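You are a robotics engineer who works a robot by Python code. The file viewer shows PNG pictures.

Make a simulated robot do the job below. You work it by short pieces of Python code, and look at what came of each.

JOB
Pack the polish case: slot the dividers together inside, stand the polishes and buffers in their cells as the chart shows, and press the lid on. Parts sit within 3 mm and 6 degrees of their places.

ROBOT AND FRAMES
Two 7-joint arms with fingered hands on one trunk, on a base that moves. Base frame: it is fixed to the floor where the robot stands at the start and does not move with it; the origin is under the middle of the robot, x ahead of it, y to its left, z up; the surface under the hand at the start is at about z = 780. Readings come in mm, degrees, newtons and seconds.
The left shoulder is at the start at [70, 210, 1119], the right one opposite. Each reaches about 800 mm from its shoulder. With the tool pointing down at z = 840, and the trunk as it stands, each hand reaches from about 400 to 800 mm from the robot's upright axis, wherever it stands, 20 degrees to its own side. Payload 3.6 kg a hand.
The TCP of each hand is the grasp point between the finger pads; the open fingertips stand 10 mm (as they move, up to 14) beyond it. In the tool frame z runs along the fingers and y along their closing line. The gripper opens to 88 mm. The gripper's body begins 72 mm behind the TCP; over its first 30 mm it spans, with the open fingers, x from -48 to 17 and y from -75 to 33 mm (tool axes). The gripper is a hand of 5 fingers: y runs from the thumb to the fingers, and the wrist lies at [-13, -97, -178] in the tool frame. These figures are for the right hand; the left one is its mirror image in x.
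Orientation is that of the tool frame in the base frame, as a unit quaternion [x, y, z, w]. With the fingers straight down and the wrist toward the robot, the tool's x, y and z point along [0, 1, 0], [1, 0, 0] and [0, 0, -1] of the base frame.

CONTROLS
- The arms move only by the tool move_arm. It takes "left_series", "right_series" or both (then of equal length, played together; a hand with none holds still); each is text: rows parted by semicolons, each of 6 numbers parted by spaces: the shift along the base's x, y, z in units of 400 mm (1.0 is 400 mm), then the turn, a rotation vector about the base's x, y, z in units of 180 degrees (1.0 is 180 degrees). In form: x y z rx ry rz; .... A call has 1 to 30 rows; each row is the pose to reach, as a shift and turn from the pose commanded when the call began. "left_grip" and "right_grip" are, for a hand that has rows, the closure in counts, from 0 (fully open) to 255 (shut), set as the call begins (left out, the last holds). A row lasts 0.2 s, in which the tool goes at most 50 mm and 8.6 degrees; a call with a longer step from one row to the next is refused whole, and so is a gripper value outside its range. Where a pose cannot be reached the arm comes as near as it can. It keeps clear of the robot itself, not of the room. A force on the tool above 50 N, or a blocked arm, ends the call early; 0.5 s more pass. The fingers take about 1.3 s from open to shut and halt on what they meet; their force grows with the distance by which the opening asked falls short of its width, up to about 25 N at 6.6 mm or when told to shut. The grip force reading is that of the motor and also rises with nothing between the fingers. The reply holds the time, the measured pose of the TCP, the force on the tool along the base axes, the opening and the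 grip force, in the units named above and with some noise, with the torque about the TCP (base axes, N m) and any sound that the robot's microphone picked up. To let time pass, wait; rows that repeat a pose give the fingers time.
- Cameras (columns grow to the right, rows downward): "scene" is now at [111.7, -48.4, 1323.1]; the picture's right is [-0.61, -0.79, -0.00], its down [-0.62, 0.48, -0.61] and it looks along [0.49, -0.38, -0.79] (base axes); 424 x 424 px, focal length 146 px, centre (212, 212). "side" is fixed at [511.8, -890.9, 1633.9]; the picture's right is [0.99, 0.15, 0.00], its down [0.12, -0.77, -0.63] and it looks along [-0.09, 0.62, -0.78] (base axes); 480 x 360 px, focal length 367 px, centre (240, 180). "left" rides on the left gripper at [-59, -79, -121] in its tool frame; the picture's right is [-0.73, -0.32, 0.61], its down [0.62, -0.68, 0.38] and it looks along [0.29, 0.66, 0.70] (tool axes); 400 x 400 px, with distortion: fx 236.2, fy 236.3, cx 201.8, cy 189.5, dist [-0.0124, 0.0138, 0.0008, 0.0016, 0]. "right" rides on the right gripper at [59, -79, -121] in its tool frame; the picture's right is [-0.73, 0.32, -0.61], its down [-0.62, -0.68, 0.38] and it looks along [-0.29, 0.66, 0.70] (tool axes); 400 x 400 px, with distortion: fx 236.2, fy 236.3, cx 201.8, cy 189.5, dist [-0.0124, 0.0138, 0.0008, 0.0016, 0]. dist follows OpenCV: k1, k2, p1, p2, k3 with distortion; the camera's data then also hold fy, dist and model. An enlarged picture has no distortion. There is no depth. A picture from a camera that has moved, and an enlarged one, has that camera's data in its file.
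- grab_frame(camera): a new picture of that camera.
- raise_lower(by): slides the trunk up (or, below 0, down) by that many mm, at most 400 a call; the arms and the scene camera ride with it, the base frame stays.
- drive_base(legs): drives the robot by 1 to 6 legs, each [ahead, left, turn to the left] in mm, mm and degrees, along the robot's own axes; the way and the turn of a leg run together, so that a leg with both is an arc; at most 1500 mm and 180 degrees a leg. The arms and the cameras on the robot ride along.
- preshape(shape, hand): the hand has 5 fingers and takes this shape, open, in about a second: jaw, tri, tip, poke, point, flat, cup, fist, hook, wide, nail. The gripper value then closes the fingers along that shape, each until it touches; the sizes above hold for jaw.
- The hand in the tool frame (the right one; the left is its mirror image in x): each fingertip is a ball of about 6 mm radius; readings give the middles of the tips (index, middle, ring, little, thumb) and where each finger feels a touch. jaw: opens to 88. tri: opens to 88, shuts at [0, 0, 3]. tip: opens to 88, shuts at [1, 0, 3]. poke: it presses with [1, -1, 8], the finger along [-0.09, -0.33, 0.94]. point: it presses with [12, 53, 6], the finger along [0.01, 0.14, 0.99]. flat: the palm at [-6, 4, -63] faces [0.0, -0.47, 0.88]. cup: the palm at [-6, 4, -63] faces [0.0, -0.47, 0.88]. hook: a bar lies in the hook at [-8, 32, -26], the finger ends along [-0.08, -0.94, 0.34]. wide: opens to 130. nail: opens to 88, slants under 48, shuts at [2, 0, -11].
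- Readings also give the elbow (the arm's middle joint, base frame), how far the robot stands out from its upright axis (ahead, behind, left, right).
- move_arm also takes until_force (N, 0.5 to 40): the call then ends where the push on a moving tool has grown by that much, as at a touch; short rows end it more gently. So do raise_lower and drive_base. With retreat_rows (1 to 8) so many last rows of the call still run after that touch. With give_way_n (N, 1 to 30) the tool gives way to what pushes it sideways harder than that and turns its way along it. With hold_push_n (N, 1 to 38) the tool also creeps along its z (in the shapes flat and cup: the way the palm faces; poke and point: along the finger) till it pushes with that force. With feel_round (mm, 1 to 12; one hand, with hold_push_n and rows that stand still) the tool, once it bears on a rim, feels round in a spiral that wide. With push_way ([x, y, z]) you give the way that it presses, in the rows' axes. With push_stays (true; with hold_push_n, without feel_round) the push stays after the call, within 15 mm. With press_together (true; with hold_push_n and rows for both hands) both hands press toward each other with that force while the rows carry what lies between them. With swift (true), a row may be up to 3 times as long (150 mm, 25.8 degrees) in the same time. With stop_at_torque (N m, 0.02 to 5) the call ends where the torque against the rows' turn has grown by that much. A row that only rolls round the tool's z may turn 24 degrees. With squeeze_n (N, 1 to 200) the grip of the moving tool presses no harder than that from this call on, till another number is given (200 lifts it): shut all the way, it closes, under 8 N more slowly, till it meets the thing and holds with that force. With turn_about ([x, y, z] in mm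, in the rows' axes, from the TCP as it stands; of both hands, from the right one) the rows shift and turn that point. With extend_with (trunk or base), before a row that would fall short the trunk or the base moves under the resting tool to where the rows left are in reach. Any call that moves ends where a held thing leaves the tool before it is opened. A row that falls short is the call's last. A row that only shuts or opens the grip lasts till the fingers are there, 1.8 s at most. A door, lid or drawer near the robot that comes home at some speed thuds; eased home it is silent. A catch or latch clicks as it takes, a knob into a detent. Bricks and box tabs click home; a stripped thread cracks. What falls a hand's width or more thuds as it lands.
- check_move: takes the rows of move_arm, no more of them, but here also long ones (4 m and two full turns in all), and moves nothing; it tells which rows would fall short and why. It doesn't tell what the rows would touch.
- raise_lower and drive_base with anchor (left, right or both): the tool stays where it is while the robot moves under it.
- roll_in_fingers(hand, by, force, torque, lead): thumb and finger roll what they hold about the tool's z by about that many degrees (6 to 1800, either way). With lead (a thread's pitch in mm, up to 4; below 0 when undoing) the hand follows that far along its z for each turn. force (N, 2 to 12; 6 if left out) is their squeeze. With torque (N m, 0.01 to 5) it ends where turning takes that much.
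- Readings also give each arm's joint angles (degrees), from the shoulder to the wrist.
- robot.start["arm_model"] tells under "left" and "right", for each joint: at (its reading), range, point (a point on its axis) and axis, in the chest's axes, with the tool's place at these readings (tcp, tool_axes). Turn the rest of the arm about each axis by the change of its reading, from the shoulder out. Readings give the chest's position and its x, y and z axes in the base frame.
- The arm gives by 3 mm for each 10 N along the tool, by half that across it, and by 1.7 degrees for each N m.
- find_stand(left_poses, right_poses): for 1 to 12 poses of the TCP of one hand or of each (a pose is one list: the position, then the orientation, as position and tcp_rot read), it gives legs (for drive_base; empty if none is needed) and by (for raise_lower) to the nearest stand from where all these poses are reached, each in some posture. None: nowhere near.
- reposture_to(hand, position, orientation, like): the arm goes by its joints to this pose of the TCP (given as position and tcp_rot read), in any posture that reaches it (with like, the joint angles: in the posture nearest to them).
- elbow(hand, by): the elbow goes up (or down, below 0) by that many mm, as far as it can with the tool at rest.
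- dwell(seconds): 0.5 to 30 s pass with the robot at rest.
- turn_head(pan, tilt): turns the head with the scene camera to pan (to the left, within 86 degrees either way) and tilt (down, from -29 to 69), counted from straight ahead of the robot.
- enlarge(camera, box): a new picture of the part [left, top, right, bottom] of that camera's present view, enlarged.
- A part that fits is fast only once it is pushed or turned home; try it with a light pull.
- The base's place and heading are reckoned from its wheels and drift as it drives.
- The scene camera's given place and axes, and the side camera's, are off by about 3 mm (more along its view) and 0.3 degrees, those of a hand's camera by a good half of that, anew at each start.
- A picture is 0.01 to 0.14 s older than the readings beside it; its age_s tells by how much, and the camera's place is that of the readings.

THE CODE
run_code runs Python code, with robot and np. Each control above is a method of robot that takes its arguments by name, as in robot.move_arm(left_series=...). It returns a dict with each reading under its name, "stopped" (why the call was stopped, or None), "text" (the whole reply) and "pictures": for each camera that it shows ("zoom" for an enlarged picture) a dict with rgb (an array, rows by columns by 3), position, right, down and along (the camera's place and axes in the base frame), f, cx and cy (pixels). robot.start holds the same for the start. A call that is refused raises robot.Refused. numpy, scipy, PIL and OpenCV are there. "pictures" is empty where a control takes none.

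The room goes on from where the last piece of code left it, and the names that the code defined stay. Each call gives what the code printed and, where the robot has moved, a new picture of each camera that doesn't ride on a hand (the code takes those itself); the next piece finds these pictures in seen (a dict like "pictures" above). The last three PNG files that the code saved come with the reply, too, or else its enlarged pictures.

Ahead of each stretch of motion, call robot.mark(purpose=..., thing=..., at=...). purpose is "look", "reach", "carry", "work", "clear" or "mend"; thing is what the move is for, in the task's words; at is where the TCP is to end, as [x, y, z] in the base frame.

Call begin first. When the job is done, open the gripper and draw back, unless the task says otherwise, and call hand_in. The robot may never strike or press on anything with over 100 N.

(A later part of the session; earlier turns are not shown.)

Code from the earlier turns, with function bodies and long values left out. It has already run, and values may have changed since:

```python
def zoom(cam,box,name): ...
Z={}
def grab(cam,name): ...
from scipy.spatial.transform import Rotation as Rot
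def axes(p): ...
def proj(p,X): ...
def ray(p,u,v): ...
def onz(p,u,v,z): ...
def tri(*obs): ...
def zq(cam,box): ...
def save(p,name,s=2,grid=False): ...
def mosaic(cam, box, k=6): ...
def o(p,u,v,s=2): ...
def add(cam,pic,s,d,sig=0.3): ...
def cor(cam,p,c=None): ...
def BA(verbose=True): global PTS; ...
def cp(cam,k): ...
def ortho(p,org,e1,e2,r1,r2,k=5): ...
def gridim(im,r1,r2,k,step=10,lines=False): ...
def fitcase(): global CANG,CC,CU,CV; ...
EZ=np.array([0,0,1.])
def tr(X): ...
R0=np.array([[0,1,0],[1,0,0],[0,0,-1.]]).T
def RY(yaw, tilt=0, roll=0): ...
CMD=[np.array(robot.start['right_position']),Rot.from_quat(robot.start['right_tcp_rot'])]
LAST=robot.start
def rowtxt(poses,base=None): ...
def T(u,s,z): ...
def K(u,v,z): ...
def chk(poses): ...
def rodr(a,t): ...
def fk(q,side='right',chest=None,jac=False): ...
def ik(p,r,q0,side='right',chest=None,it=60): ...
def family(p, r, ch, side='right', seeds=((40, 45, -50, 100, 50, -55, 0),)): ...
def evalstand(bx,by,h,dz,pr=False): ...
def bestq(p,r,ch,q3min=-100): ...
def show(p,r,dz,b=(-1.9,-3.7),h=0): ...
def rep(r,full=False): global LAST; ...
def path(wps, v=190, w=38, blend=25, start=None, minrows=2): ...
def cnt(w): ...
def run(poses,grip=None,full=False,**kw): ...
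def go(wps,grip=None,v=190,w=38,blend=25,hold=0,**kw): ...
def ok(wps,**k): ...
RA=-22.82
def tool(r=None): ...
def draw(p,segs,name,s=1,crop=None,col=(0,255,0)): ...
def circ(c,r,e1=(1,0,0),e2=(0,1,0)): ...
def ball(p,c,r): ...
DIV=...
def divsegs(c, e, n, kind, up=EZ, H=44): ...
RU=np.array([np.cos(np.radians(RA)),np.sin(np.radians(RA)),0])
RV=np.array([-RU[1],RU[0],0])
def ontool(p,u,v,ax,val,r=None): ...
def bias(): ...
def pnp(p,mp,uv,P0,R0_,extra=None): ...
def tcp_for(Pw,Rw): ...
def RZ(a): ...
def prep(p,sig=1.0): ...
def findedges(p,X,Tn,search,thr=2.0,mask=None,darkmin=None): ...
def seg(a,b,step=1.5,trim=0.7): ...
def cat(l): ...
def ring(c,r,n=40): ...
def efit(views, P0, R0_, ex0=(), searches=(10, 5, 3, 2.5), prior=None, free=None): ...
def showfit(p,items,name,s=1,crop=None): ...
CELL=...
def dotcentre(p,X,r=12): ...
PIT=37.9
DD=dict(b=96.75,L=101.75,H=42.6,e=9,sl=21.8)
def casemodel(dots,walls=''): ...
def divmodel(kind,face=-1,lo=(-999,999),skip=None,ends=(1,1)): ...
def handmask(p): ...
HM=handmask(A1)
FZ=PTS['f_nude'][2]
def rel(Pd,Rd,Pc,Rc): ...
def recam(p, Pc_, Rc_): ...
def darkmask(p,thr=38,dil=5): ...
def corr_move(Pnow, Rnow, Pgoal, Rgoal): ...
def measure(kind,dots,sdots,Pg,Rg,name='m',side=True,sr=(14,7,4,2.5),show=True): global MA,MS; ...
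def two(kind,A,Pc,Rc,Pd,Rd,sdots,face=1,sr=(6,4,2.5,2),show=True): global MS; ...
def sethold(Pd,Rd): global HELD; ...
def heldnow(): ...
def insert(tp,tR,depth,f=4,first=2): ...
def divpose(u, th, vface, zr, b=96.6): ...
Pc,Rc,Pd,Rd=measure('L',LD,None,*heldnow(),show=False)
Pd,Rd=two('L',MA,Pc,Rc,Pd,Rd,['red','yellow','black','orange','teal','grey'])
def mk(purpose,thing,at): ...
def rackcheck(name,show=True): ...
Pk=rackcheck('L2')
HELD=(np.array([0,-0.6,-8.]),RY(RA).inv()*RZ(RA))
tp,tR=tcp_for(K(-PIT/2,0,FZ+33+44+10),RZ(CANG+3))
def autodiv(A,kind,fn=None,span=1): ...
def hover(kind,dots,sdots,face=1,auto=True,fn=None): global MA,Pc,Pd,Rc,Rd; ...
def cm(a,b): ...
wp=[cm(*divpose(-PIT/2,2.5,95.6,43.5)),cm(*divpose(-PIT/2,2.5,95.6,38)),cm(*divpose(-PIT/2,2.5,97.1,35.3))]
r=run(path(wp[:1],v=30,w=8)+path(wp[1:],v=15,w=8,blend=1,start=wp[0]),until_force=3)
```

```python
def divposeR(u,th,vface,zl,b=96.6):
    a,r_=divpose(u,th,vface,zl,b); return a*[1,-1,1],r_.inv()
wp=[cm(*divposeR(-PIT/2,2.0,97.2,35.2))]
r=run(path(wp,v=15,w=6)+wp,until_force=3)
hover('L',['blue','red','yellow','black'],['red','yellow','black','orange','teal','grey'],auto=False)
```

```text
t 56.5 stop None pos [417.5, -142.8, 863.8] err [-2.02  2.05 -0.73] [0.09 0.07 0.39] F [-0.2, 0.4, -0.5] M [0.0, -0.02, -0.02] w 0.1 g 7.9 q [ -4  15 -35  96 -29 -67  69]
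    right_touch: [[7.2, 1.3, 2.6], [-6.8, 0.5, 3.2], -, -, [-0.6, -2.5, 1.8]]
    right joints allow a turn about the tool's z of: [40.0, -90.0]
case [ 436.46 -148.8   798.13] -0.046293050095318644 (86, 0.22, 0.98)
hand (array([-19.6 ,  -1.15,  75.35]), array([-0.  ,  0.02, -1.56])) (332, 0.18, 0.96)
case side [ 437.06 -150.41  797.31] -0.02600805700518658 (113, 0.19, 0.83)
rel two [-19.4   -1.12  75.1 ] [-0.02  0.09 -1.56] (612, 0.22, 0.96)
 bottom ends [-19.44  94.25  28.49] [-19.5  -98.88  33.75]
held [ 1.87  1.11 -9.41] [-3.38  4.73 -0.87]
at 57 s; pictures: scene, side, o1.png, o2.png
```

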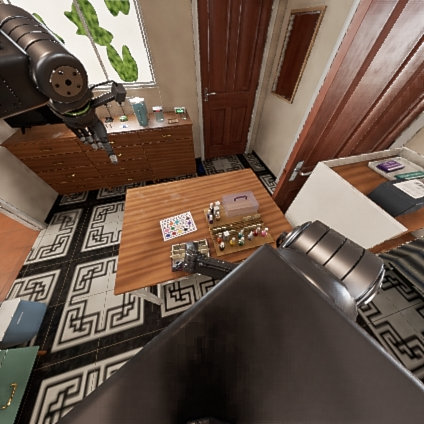

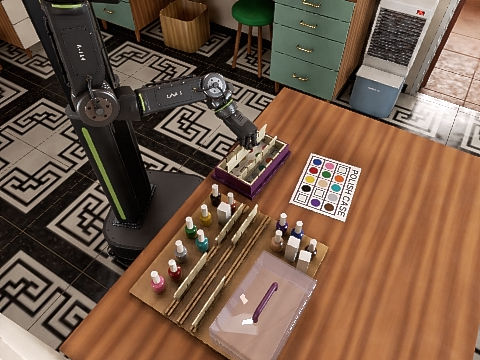

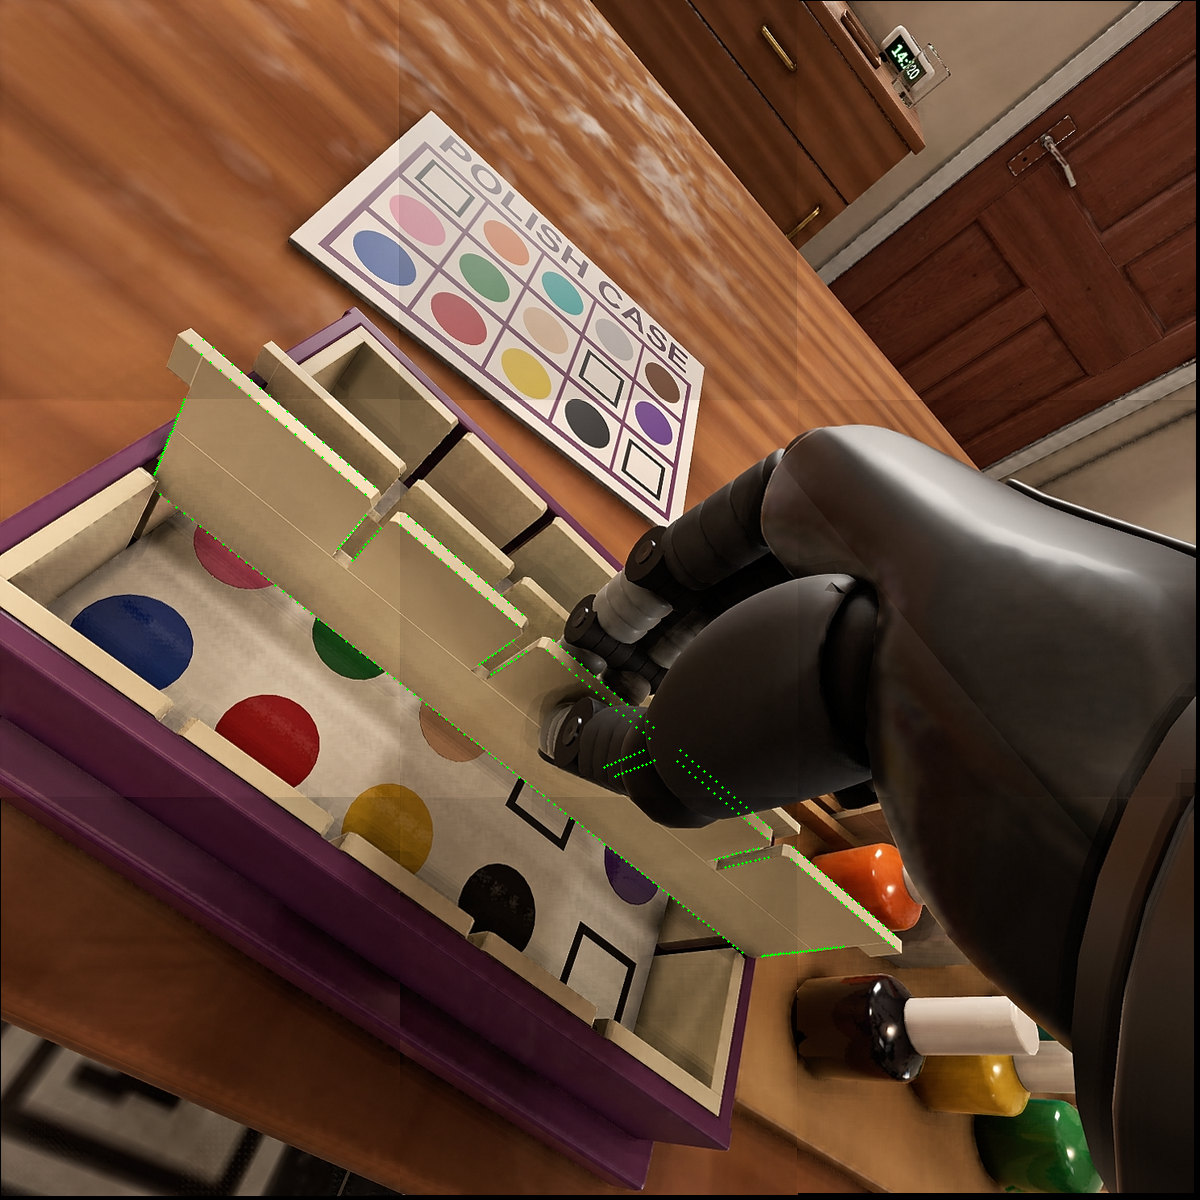

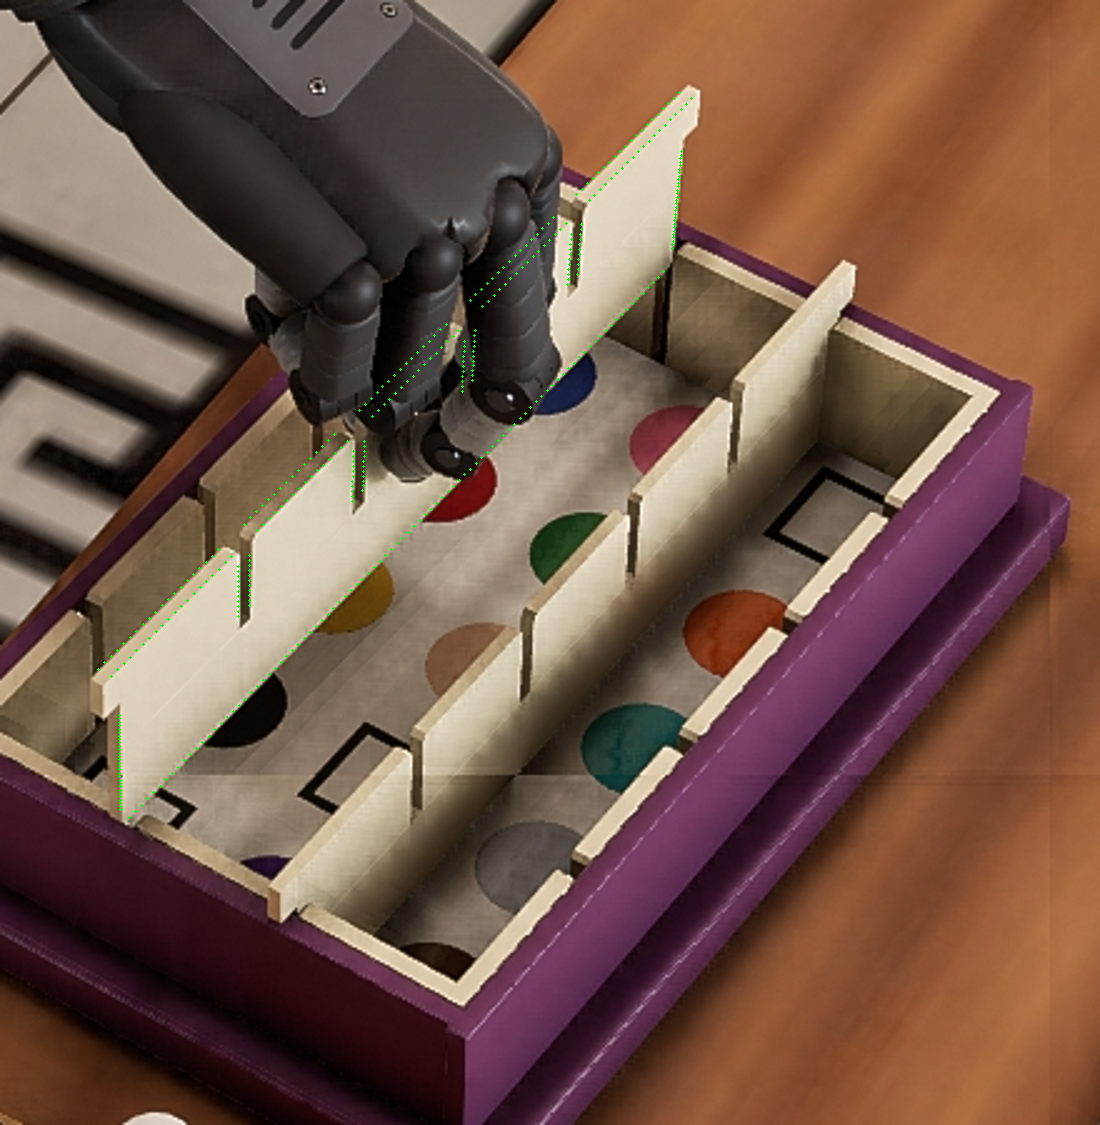

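```python
p0,R_0=CMD[0].copy(),CMD[1]; dR=Rot.from_rotvec(CU*np.radians(1.2))
p1=p0+CV*3.0+CU*0.45+EZ*0.4
wp=[(p0+CV*1.5+CU*0.3+EZ*0.6,R_0),(p1,R_0),(p1,R_0),(p1-EZ*2-CV*0.4,Rot.from_rotvec(CU*np.radians(0.6))*R_0),(p1-EZ*4.5-CV*0.8,dR*R_0)]
r=run(wp,until_force=3)
hover('L',['blue','red','yellow','black'],['red','yellow','black','orange','teal','grey'],auto=False)
```

```text
t 58.1 stop None pos [420.0, -140.9, 859.2] err [-0.91  2.19 -1.23] [0.06 0.05 0.44] F [-0.2, 0.0, -0.2] M [0.01, -0.01, -0.02] w 0.1 g 8.1 q [ -4  14 -35  96 -29 -65  70]
    right_touch: [[6.3, 1.6, 3.8], [-7.1, 1.9, 3.1], -, -, [-0.8, -1.9, 3.3]]
    right joints allow a turn about the tool's z of: [40.0, -90.0]
case [ 437.9  -149.38  796.74] -0.004848495531161228 (85, 0.19, 0.91)
hand (array([-18.62,   0.72,  71.23]), array([ 0.11,  0.17, -0.39])) (329, 0.19, 0.97)
case side [ 437.05 -150.44  797.31] 0.005297609132769107 (106, 0.19, 0.81)
rel two [-18.47   0.82  71.04] [ 0.03  0.22 -0.49] (619, 0.23, 0.95)
 bottom ends [-18.7   97.05  26.22] [-18.58 -96.15  27.86]
held [ 1.24  2.09 -8.43] [-3.34  4.87 -0.98]
at 58 s; pictures: scene, side, o1.png, o2.png
```

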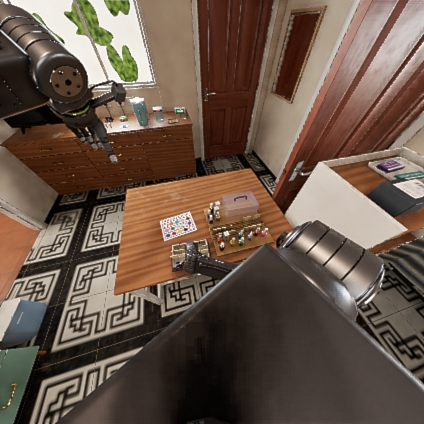

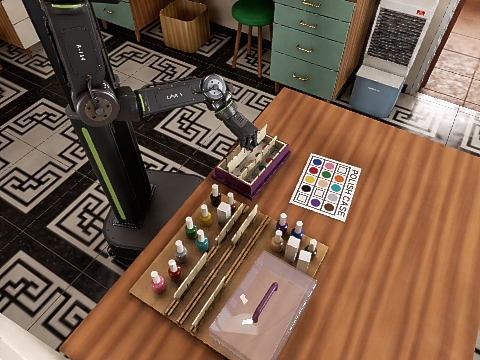

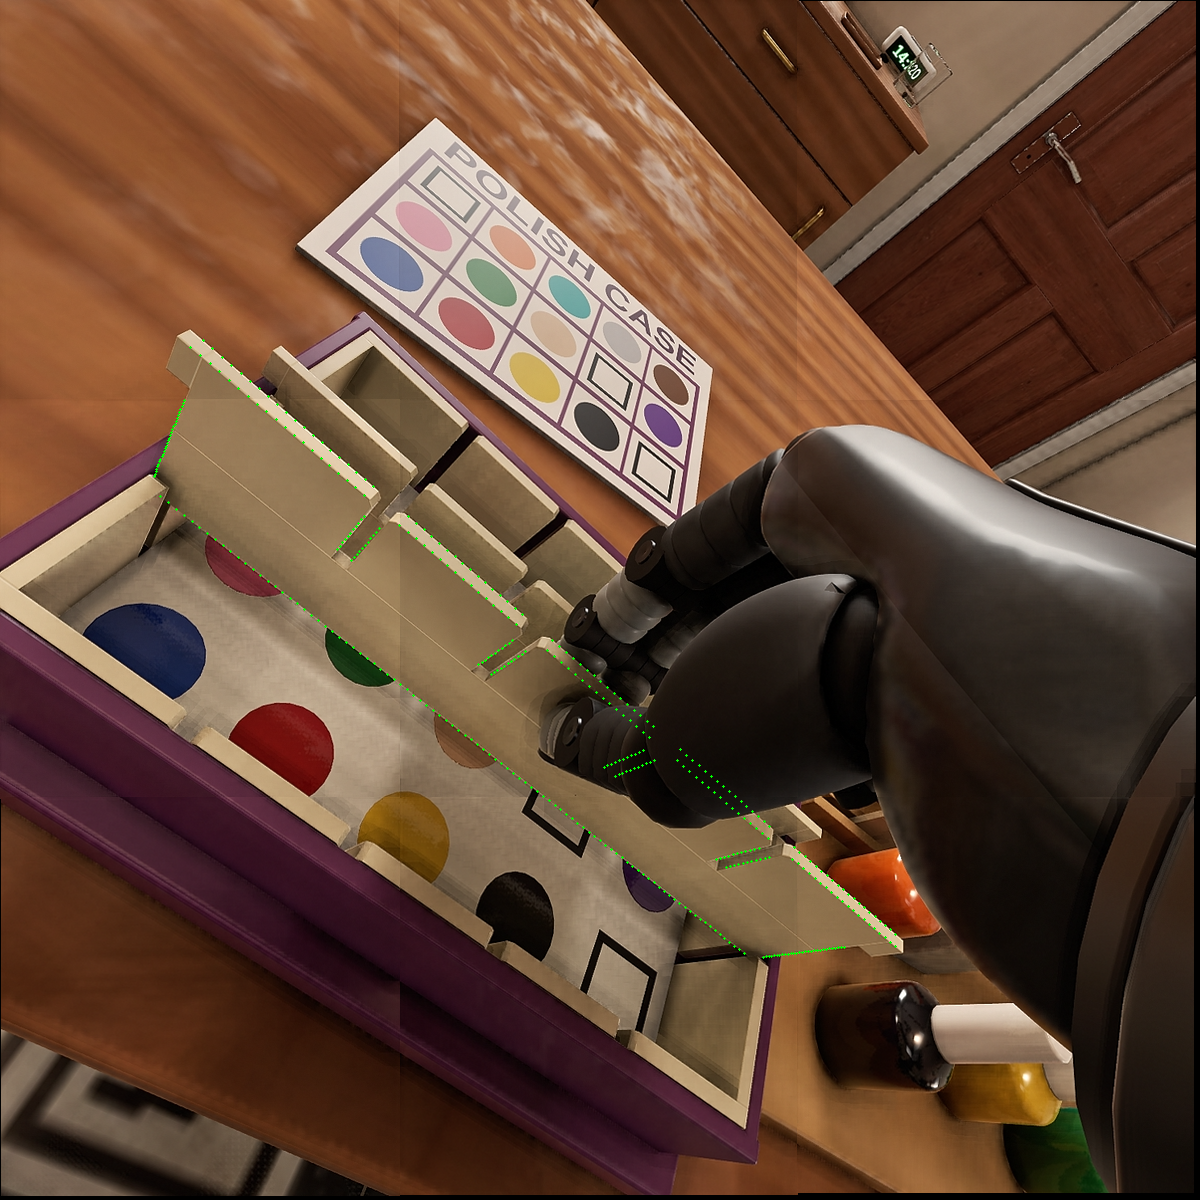

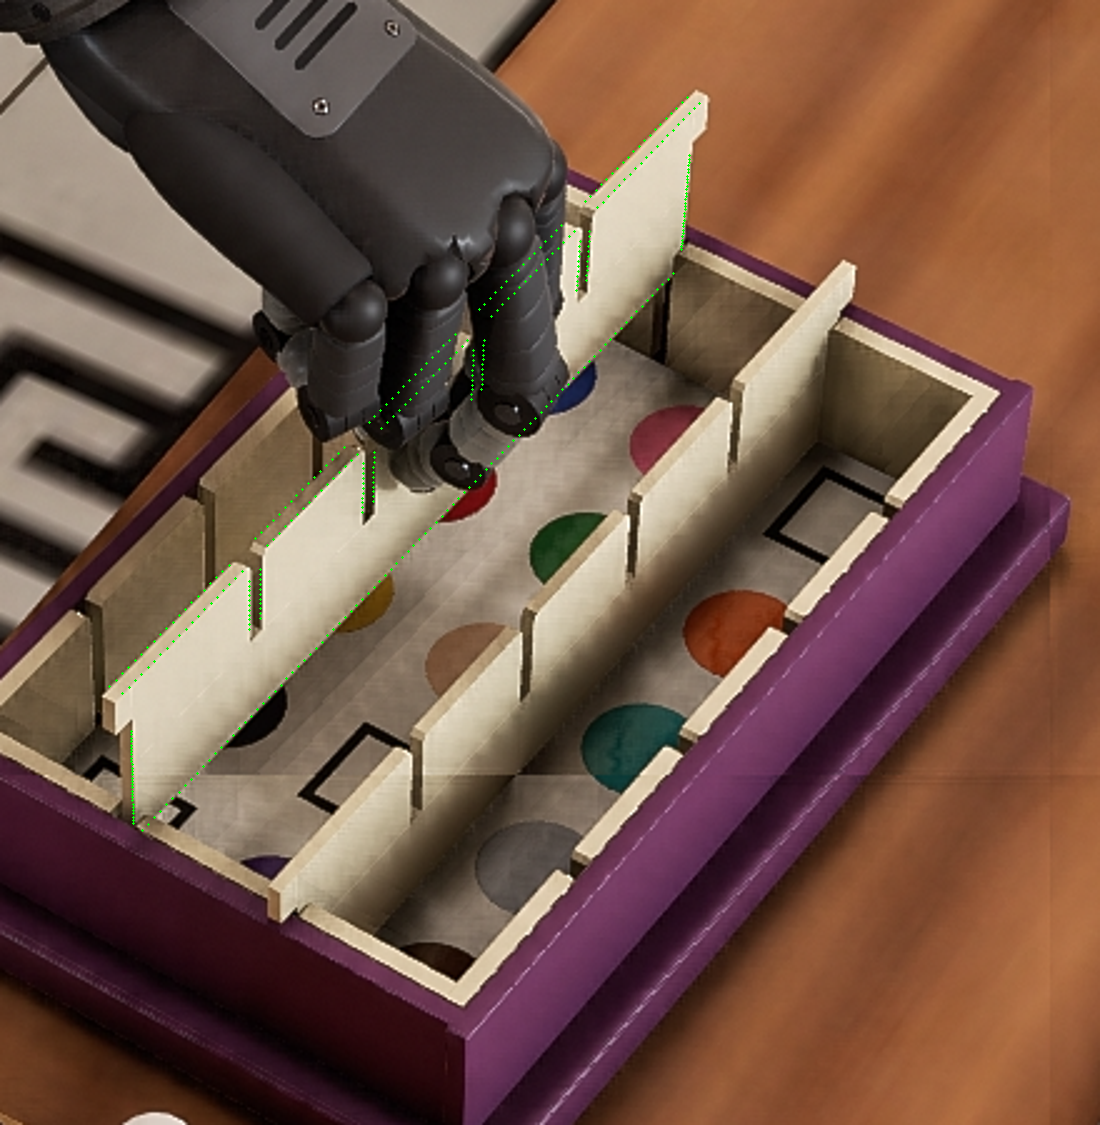

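```python
t1=cm([-PIT/2,0.2,43.6],Rot.identity())
r=run(path([t1],v=24,w=6),until_force=4)
if not r['stopped']:
    mk('clear','second long divider',CMD[0]+EZ*45)
    r=run([tuple(CMD)]*2+path([(CMD[0]+EZ*45,CMD[1])],v=140),grip=cnt(14))
    Z['ms']=mosaic('side',[210,110,300,205]); AS=cp('side','ms')
    draw(AS,divsegs(K(PIT/2,0,FZ+44),CV,-CU,'L')+divsegs(K(-PIT/2,0,FZ+44),CV,-CU,'L'),'o2',2)
    mk('reach','first short divider',T(0,62.7,826.5))
    wp=[(np.r_[CMD[0][:2]-CV[:2]*25,920],CMD[1]),(T(0,62.7,920),RY(RA)),(T(0,62.7,868),RY(RA))]
    if ok(wp):
        r=go(wp,v=160,blend=[30,20],hold=1); Pk=rackcheck('S3')
```

```text
t 60.4 stop None pos [418.6, -140.9, 832.9] err [-1.66  2.48 -0.08] [0.01 0.24 0.33] F [-0.1, 0.1, -0.6] M [0.02, 0.0, -0.01] w 0.1 g 8.3 q [ -4  14 -35  90 -31 -60  73]
    right_touch: [[7.5, 2.2, 3.4], [-7.8, 1.3, 3.4], -, -, [-0.9, -2.1, 2.6]]
    right joints allow a turn about the tool's z of: [40.0, -90.0]
t 63.1 stop None pos [419.3, -144.7, 877.8] err [-0.96 -1.32 -0.18] [0.13 0.05 0.5 ] F [-0.2, -0.2, -0.3] M [0.01, -0.01, -0.03] w 14.5 g 0.0 q [ -4  16 -34 100 -28 -68  68]
    right joints allow a turn about the tool's z of: [40.0, -90.0]
12 every row is in reach
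t 66.5 stop None pos [445.7, -387.9, 866.4] err [-1.07 -0.77 -1.6 ] [ 0.16 -0.03  0.14] F [1.0, -0.5, -0.3] M [-0.01, 0.0, 0.0] w 14.5 g 0.0 q [ -4  41 -18  89   9 -46  51]
    right joints allow a turn about the tool's z of: [140.0, -30.0]
S3 at [  0.29  61.24 834.98] -0.15111367616997584 (124, 0.16, 0.95) from tcp [  0.98  -2.59 -31.42]
at 66 s; pictures: scene, side, o2.png, o1.png
```

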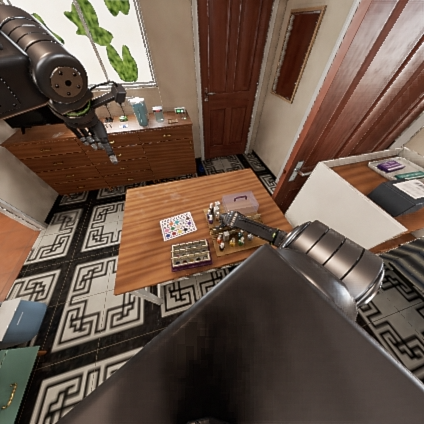

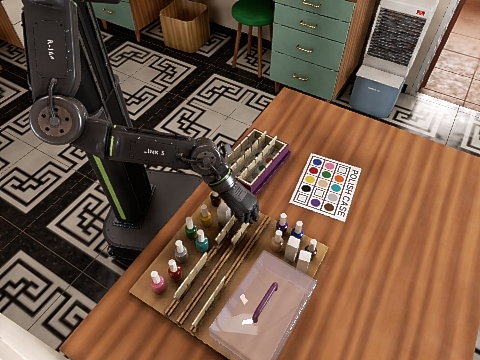

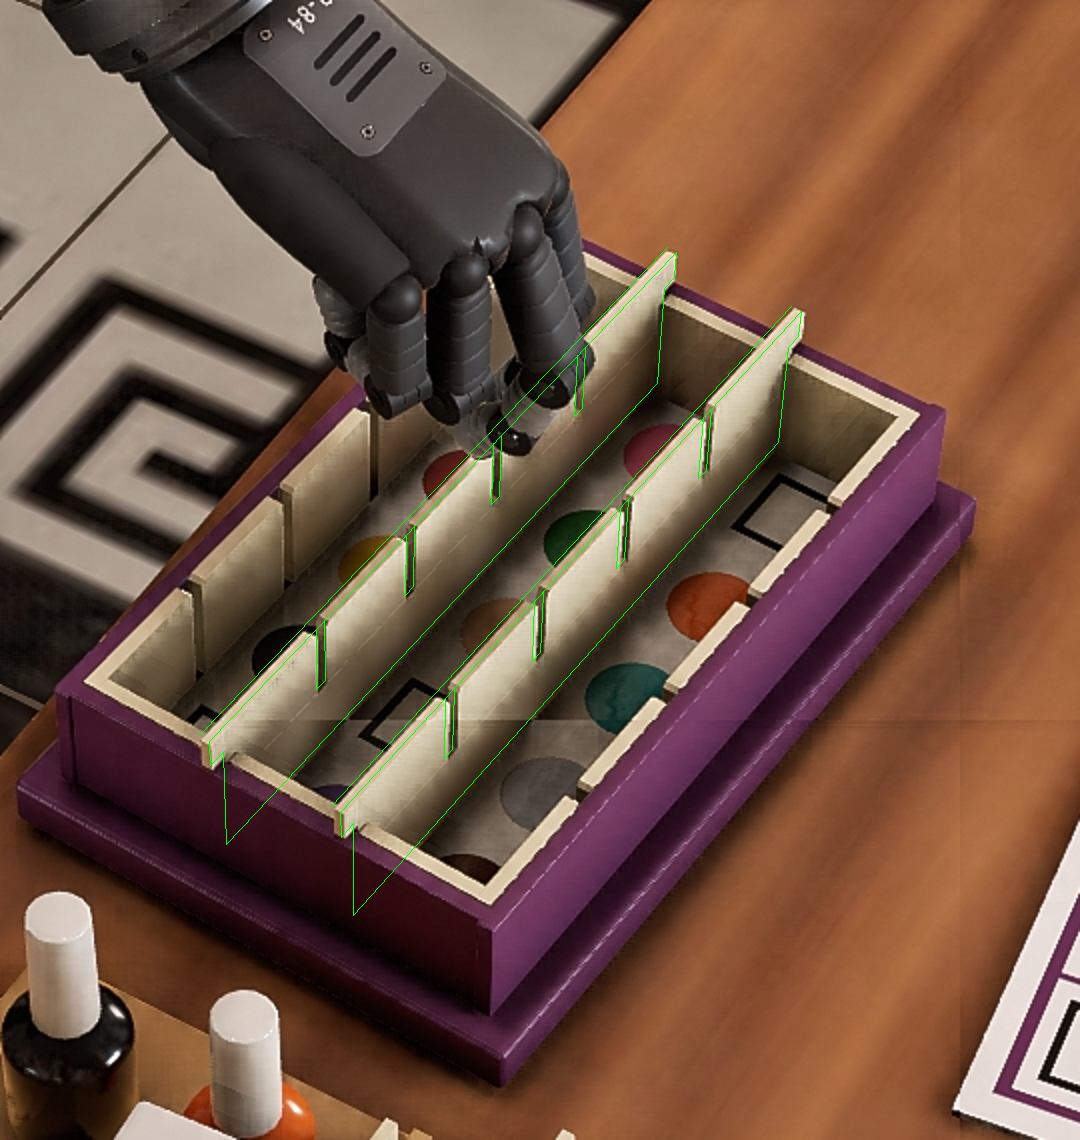

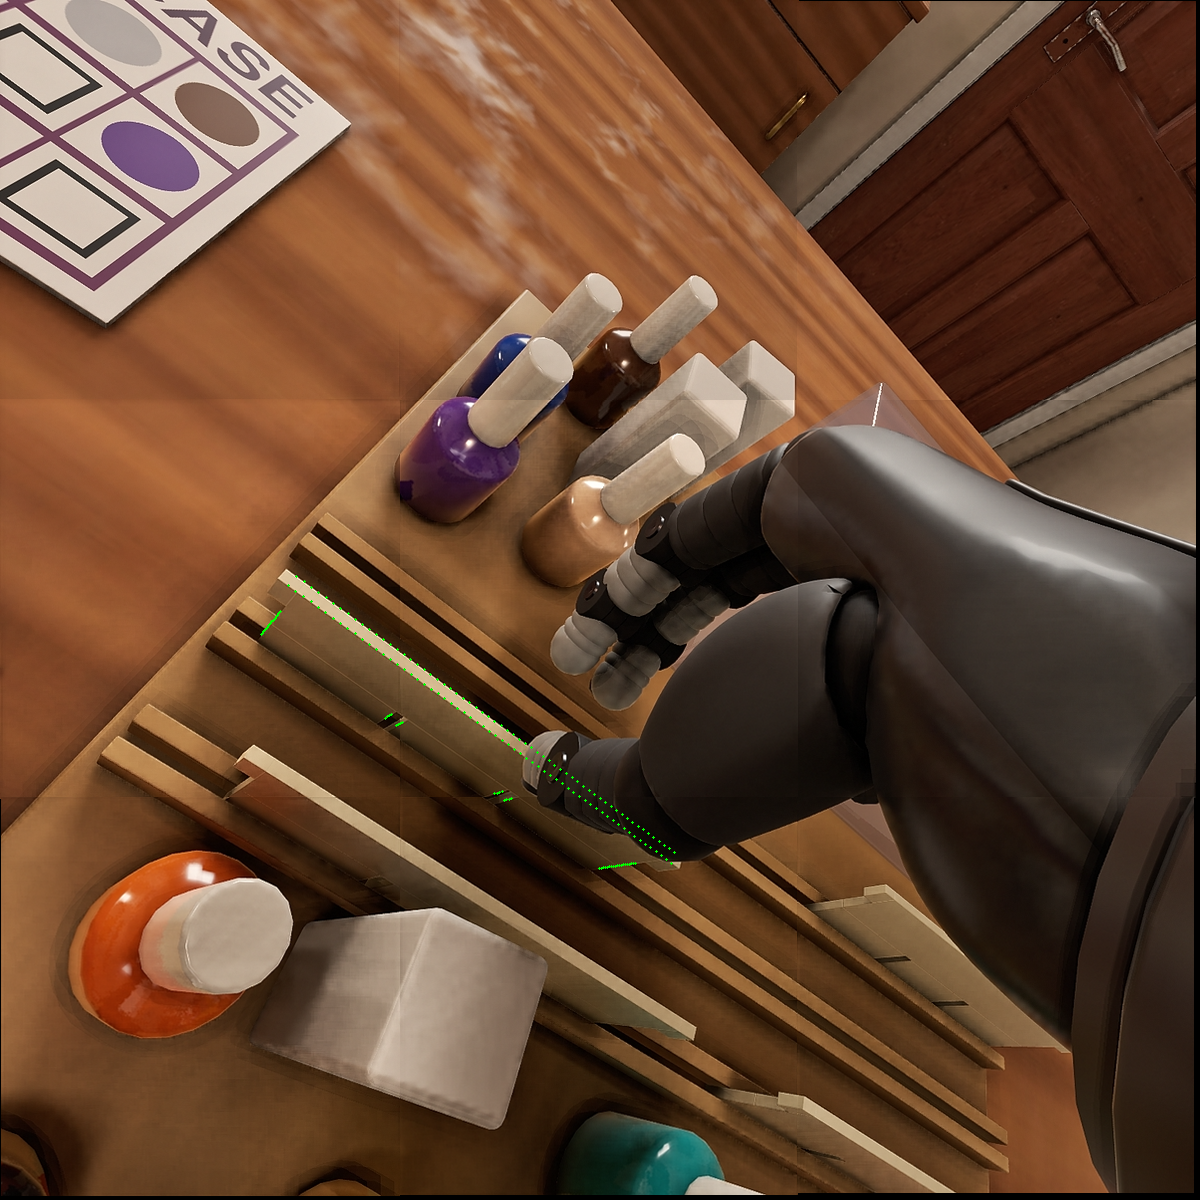

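```python
HN=(np.array([0.5,1.0,-8.5]),Rot.from_matrix(R0).inv()*Rot.from_euler('ZYX',[-3.7,4.5,-1],degrees=True))
def pickdiv(Pk,off=0):
    global HELD
    r=go([(np.r_[(Pk+RU*1.0-RV*off)[:2],826.7],RY(RA))],v=90)
    r=run([tuple(CMD)]*2,grip=255,squeeze_n=8); print(tr(r['right_position']),r['right_fingertips'])
    HELD=(HN[0]+[off,0,0],HN[1])
def carryshort(v,name):
    mk('carry',name,K(0,v,833))
    tp,tR=tcp_for(K(0,v,FZ+44+44+9),RZ(CANG+90))
    wp=[(np.r_[CMD[0][:2],850],CMD[1]),(np.r_[CMD[0][:2],935],CMD[1]),(np.r_[tp[:2],930],tR),(tp,tR)]
    if ok(wp):
        r=go(wp,v=150,blend=[5,20,25],hold=2); print(r['right_fingertips'])
pickdiv(T(0.1,62.0,835))
carryshort(1.5*PIT,'first short divider')
Z['m']=mosaic('right',[0,0,400,400],k=3); MA=cp('right','m'); P,R=heldnow()
showfit(MA,[P+R.apply(divmodel('S')(())[0])],'o1')
Z['ms']=mosaic('side',[210,110,300,205]); save(Z['ms'],'o2',2)
```

```text
t 67.7 stop None pos [446.3, -386.5, 826.5] err [-1.76  0.41 -0.2 ] [0.25 0.03 0.14] F [0.3, 0.8, 0.1] M [0.04, 0.02, -0.03] w 14.5 g 0.0 q [ -2  36 -19  79   6 -39  51]
    right joints allow a turn about the tool's z of: [120.0, -30.0]
t 69.7 stop None pos [446.6, -386.9, 826.8] err [-1.46  0.01  0.1 ] [ 0.16 -0.03  0.14] F [0.1, -0.3, 0.3] M [0.0, -0.04, 0.03] w 0.0 g 8.3 q [ -2  36 -19  79   6 -39  51]
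    right_mean force: [0.12, -0.02, 0.11]
    right_touch: [[6.4, 0.8, 3.3], [-6.7, 1.5, 4.5], -, -, [-0.1, -2.2, 1.2]]
    right joints allow a turn about the tool's z of: [120.0, -30.0]
[ -0.25  62.55 826.8 ] [[7.0, 4.6, 2.8], [-6.7, 4.7, 4.1], [-21.0, -5.4, -52.4], [-29.7, -6.3, -56.9], [0.2, -6.1, 2.4]]
19 every row is in reach
t 74.2 stop None pos [461.5, -96.8, 885.8] err [-1.27  3.09  0.04] [0.13 0.18 0.31] F [-0.2, -0.6, -0.1] M [0.01, -0.01, 0.01] w 0.0 g 8.3 q [ 29  35 -60  82  74 -38 -45]
    right_mean force: [0.73, -0.33, 0.37]
    right_touch: [[7.9, 0.7, 2.8], [-6.5, 0.4, 3.5], -, -, [-0.1, -2.4, 2.6]]
    right joints allow a turn about the tool's z of: [120.0, -130.0]
[[7.0, 4.6, 2.8], [-6.6, 3.8, 3.4], [-20.8, -4.1, -54.9], [-30.6, -5.2, -59.0], [0.2, -6.1, 2.4]]
at 74 s; pictures: scene, side, o1.png, o2.png
```

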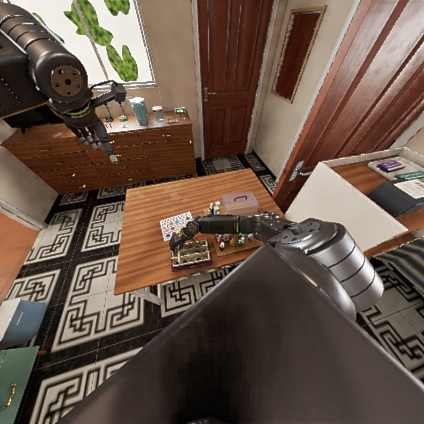

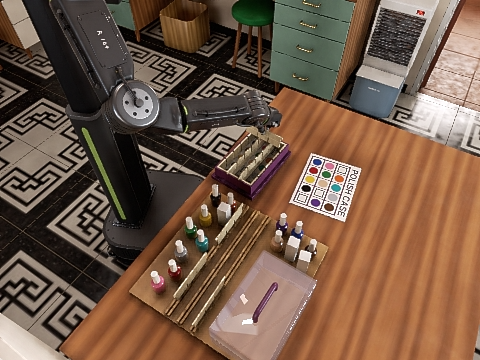

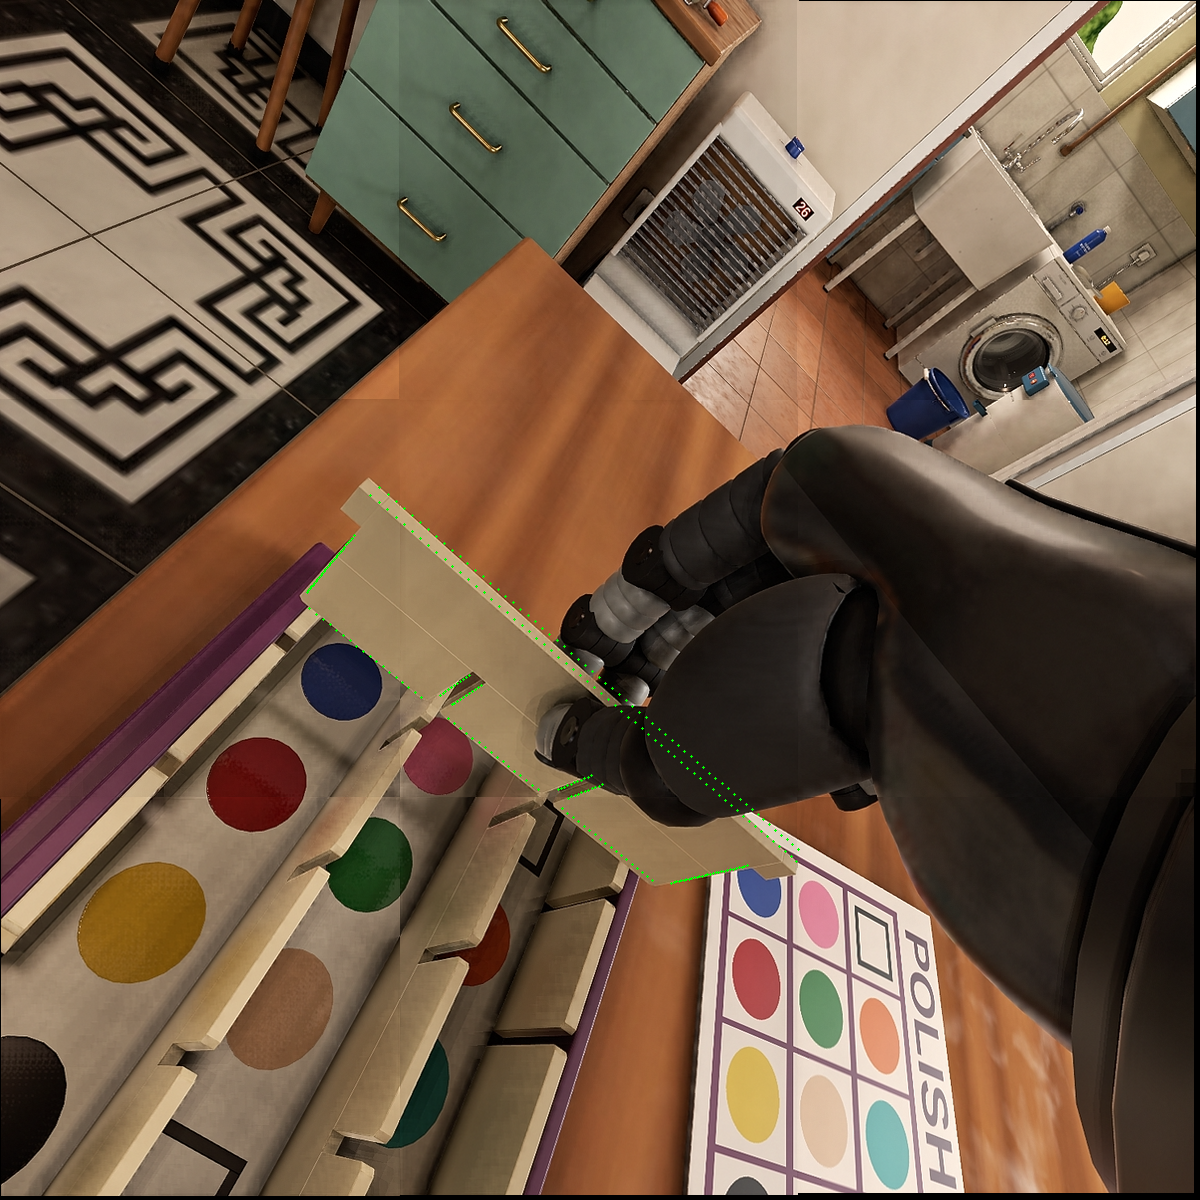

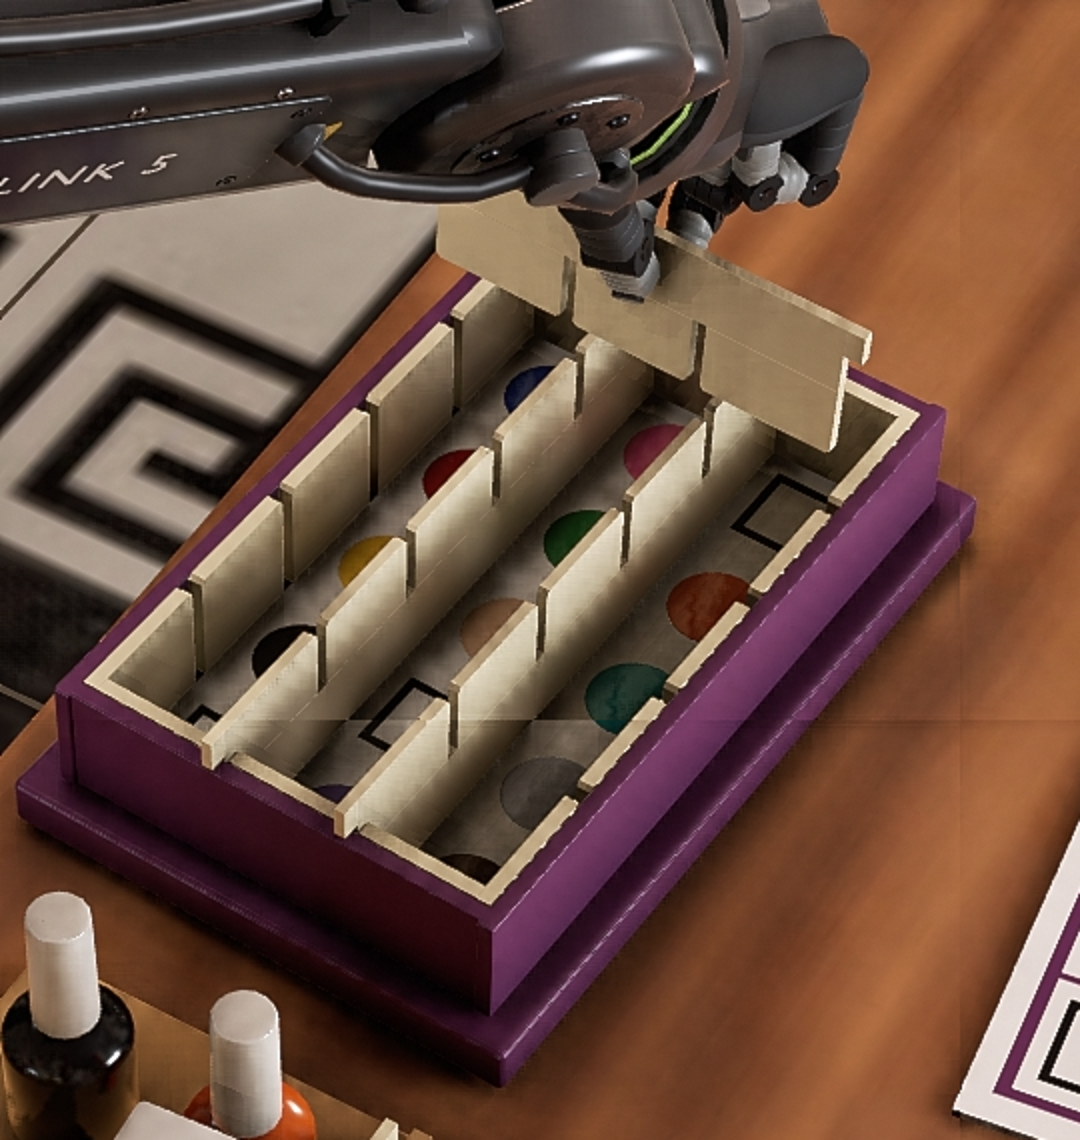

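```python
BOX=[((-63.5,-102.5,0),(-55.5,102.5,33.2)),((55.5,-102.5,0),(63.5,102.5,33.2)),((-63.5,-102.5,0),(63.5,-93.5,33.2)),((-63.5,93.5,0),(63.5,102.5,33.2)),
 ((PIT/2-1.5,-101.6,0),(PIT/2+1.5,101.6,44)),((-PIT/2-1.5,-101.6,0),(-PIT/2+1.5,101.6,44))]
def visible(X,cam,boxes,grow=0.8):
    d=cam-X; L=np.linalg.norm(d,axis=1,keepdims=True); d=d/L; X=X+d*2.5; vis=np.ones(len(X),bool)
    for lo,hi in boxes:
        t1=(np.array(lo)-grow-X)/(d+1e-12); t2=(np.array(hi)+grow-X)/(d+1e-12)
        tn=np.minimum(t1,t2).max(1); tf=np.maximum(t1,t2).min(1); vis&=~((tn<tf)&(tf>0))
    return vis
def casefn(p,extra=()):
    cam=RZ(CANG).inv().apply(p['position']-(CC+EZ*FZ))
    X,Tn=cat([ring((i*PIT,j*PIT,0),12.3,40) for i,j in CELL.values()])
    g=visible(X,cam,BOX+list(extra)); X,Tn=X[g],Tn[g]
    # cream/purple border on the rim
    l=[]
    for sg in(1,-1):
        for j in range(-2,3): l.append(seg((sg*59.5,j*PIT-14,33.1),(sg*59.5,j*PIT+14,33.1),2))
        for i in range(-1,2): l.append(seg((i*PIT-14,sg*97.5,33.1),(i*PIT+14,sg*97.5,33.1),2))
    X2,T2=cat(l); g=visible(X2+[0,0,1],cam,BOX[4:]+list(extra))
    XX,TT=np.vstack([X,X2[g]]),np.vstack([Tn,T2[g]])
    return lambda e:(XX,TT)
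def heldbox(kind):
    P,R=heldnow(); Ri=RZ(CANG).inv(); L=101.6 if kind=='L' else 63.7
    c=np.array([Ri.apply(P+R.apply([0,a,z])-(CC+EZ*FZ)) for a in(L,-L) for z in(0,-44)]); return (c.min(0)-2,c.max(0)+2)
SIDEC=(np.array([437.05,-150.41,FZ]),RZ(CANG))
def hov(kind='S',auto=True,side=True,show=True,sr=(12,7,4,2.5)):
    global MA,Pc,Rc,Pd,Rd,MS
    Z['m']=mosaic('right',[0,0,400,400],k=3); MA=A=cp('right','m'); hb=[heldbox(kind)]; cf=casefn(A,hb)
    Pc,Rc,x,st=efit([(A,cf,HM,1)],CC+EZ*FZ,RZ(CANG),free=[0,1,2,5],searches=(12,7,3,2.5))
    Pc,Rc,x2,st=efit([(A,cf,HM,1)],Pc,Rc,searches=(2.5,),prior=[1,1,1,.1,.1,.1]); print('case',Pc,x[5],x2[3:],st)
    if auto: Pd,Rd,st=autodiv(A,kind,span=0.5)
    else: Pd,Rd,x,st=efit([(A,divmodel(kind),HM,1)],*heldnow(),searches=sr)
    Rq=Rot.from_euler('z',90 if kind=='S' else 0,degrees=True)
    Pr,Rr=Rc.inv().apply(Pd-Pc),Rc.inv()*Rd; print('hand',Pr,(Rq.inv()*Rr).as_euler('ZYX',degrees=True),st)
    V1=recam(A,Pc,Rc); face=-1 if kind=='S' else 1
    Z['ms']=mosaic('side',[210,110,300,205]); MS=AS=cp('side','ms'); dm=darkmask(AS,dil=6); cf2=casefn(AS,hb)
    Pc2,Rc2,x,st=efit([(AS,cf2,dm,1)],*SIDEC,free=[0,1,5],searches=(4,3,2)); print('side case',x[[0,1,5]],st)
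    V2=recam(AS,Pc2,Rc2)
    if side:
        Pr,Rr,x,st=efit([(V1,divmodel(kind),HM,1),(V2,divmodel(kind,face),dm,1)],Pr,Rr,searches=(3,2.5,2)); print('two ',Pr,(Rq.inv()*Rr).as_euler('ZYX',degrees=True),st)
    b=DD['b']-(0 if kind=='L' else PIT); print(' bottom ends',Pr+Rr.apply([0,b,-44]),Pr+Rr.apply([0,-b,-44]))
    Pd,Rd=Pc+Rc.apply(Pr),Rc*Rr; sethold(Pd,Rd)
    if show:
        showfit(V1,[Pr+Rr.apply(divmodel(kind)(())[0]),cf(())[0]],'o1',1,(0,400,1000,1200)); showfit(V2,[Pr+Rr.apply(divmodel(kind,face)(())[0]),cf2(())[0]],'o2',2,(0,50,500,500))
hov()
```

```text
case [ 437.04 -148.09  796.29] -0.08433074764301594 [ 0.02  0.26 -0.  ] (299, 0.21, 0.98)
hand [-1.93 55.89 97.53] [ 0.34 -1.08  1.5 ] (211, 0.19, 0.97)
side case [ 0.08  0.44 -0.04] (234, 0.2, 0.97)
two  [-1.92 56.14 97.19] [ 0.23 -0.99  1.4 ] (370, 0.3, 0.97)
 bottom ends [-61.68  56.64  54.65] [55.68 57.16 51.78]
held [ 0.4   0.14 -7.6 ] [-3.85  3.64  0.41]
at 74 s; pictures: o1.png, o2.png
```

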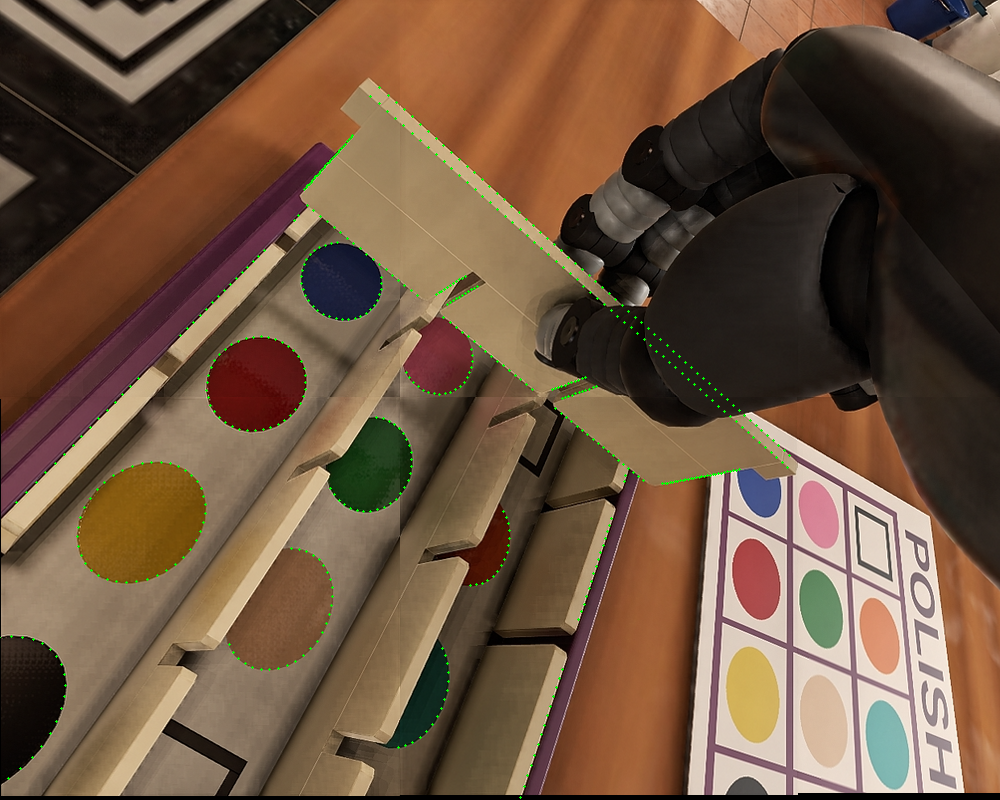

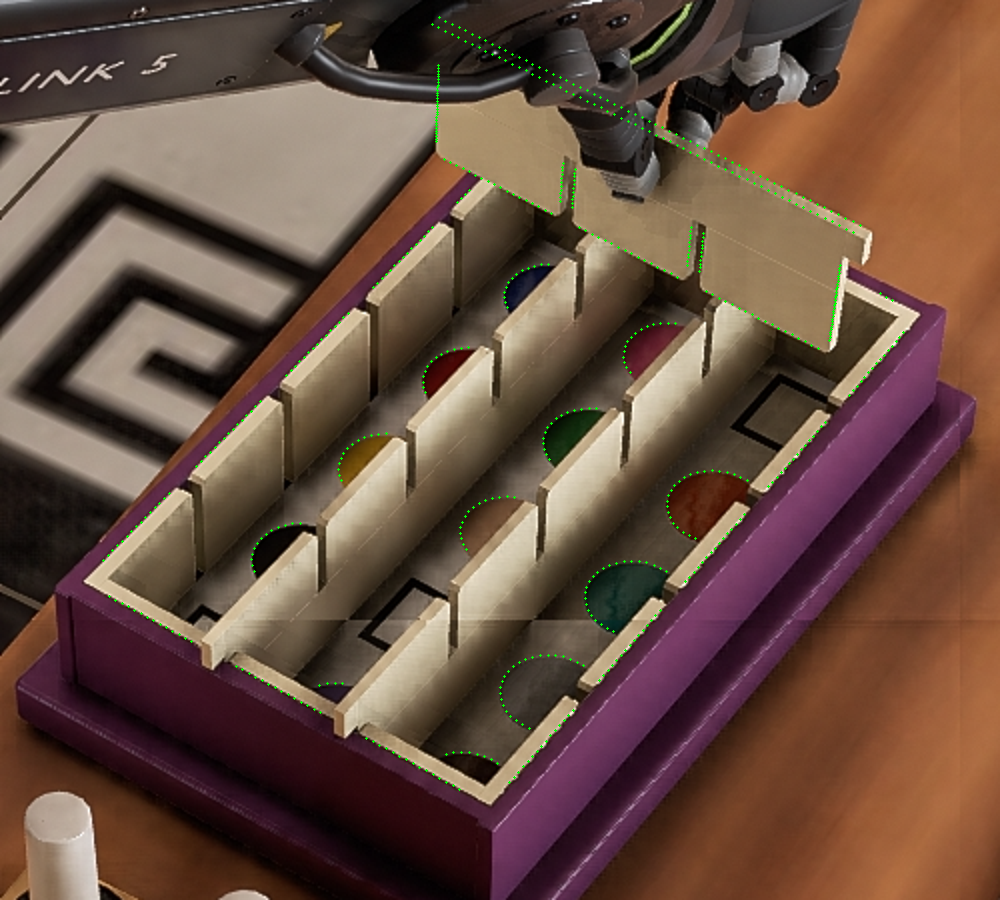

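```python
RQ=Rot.from_euler('z',90,degrees=True)
VT=1.5*PIT
wp=[cm([0,VT,44+45.5],RQ)]
r=run(path(wp,v=25,w=6)+wp); hov(auto=False,show=False)
```

```text
t 75.2 stop None pos [463.8, -98.7, 877.8] err [-1.08  1.62 -0.25] [0.19 0.13 0.13] F [-0.5, 0.8, -0.3] M [0.0, -0.01, -0.01] w 0.0 g 8.8 q [ 29  34 -61  81  72 -37 -43]
    right_touch: [[7.8, 0.5, 2.6], [-5.3, 0.1, 3.5], -, -, [-1.0, -1.7, 2.7]]
    right joints allow a turn about the tool's z of: [110.0, -130.0]
case [ 438.07 -148.37  796.16] 0.07021266930856487 [-0.19 -0.01 -0.02] (278, 0.23, 0.98)
hand [ 1.01 54.53 92.22] [ 0.41 -0.73  0.88] (204, 0.31, 0.84)
side case [ 0.08  0.41 -0.06] (231, 0.23, 0.99)
two  [ 1.47 56.26 90.12] [-0.22 -0.05  0.12] (373, 0.28, 0.99)
 bottom ends [-57.33  56.52  46.24] [60.07 56.08 46.  ]
held [-0.69  1.06 -8.27] [-3.76  3.73  0.23]
at 75 s; pictures: scene, side, 454_zoom.png, 455_zoom.png, 456_zoom.png
```

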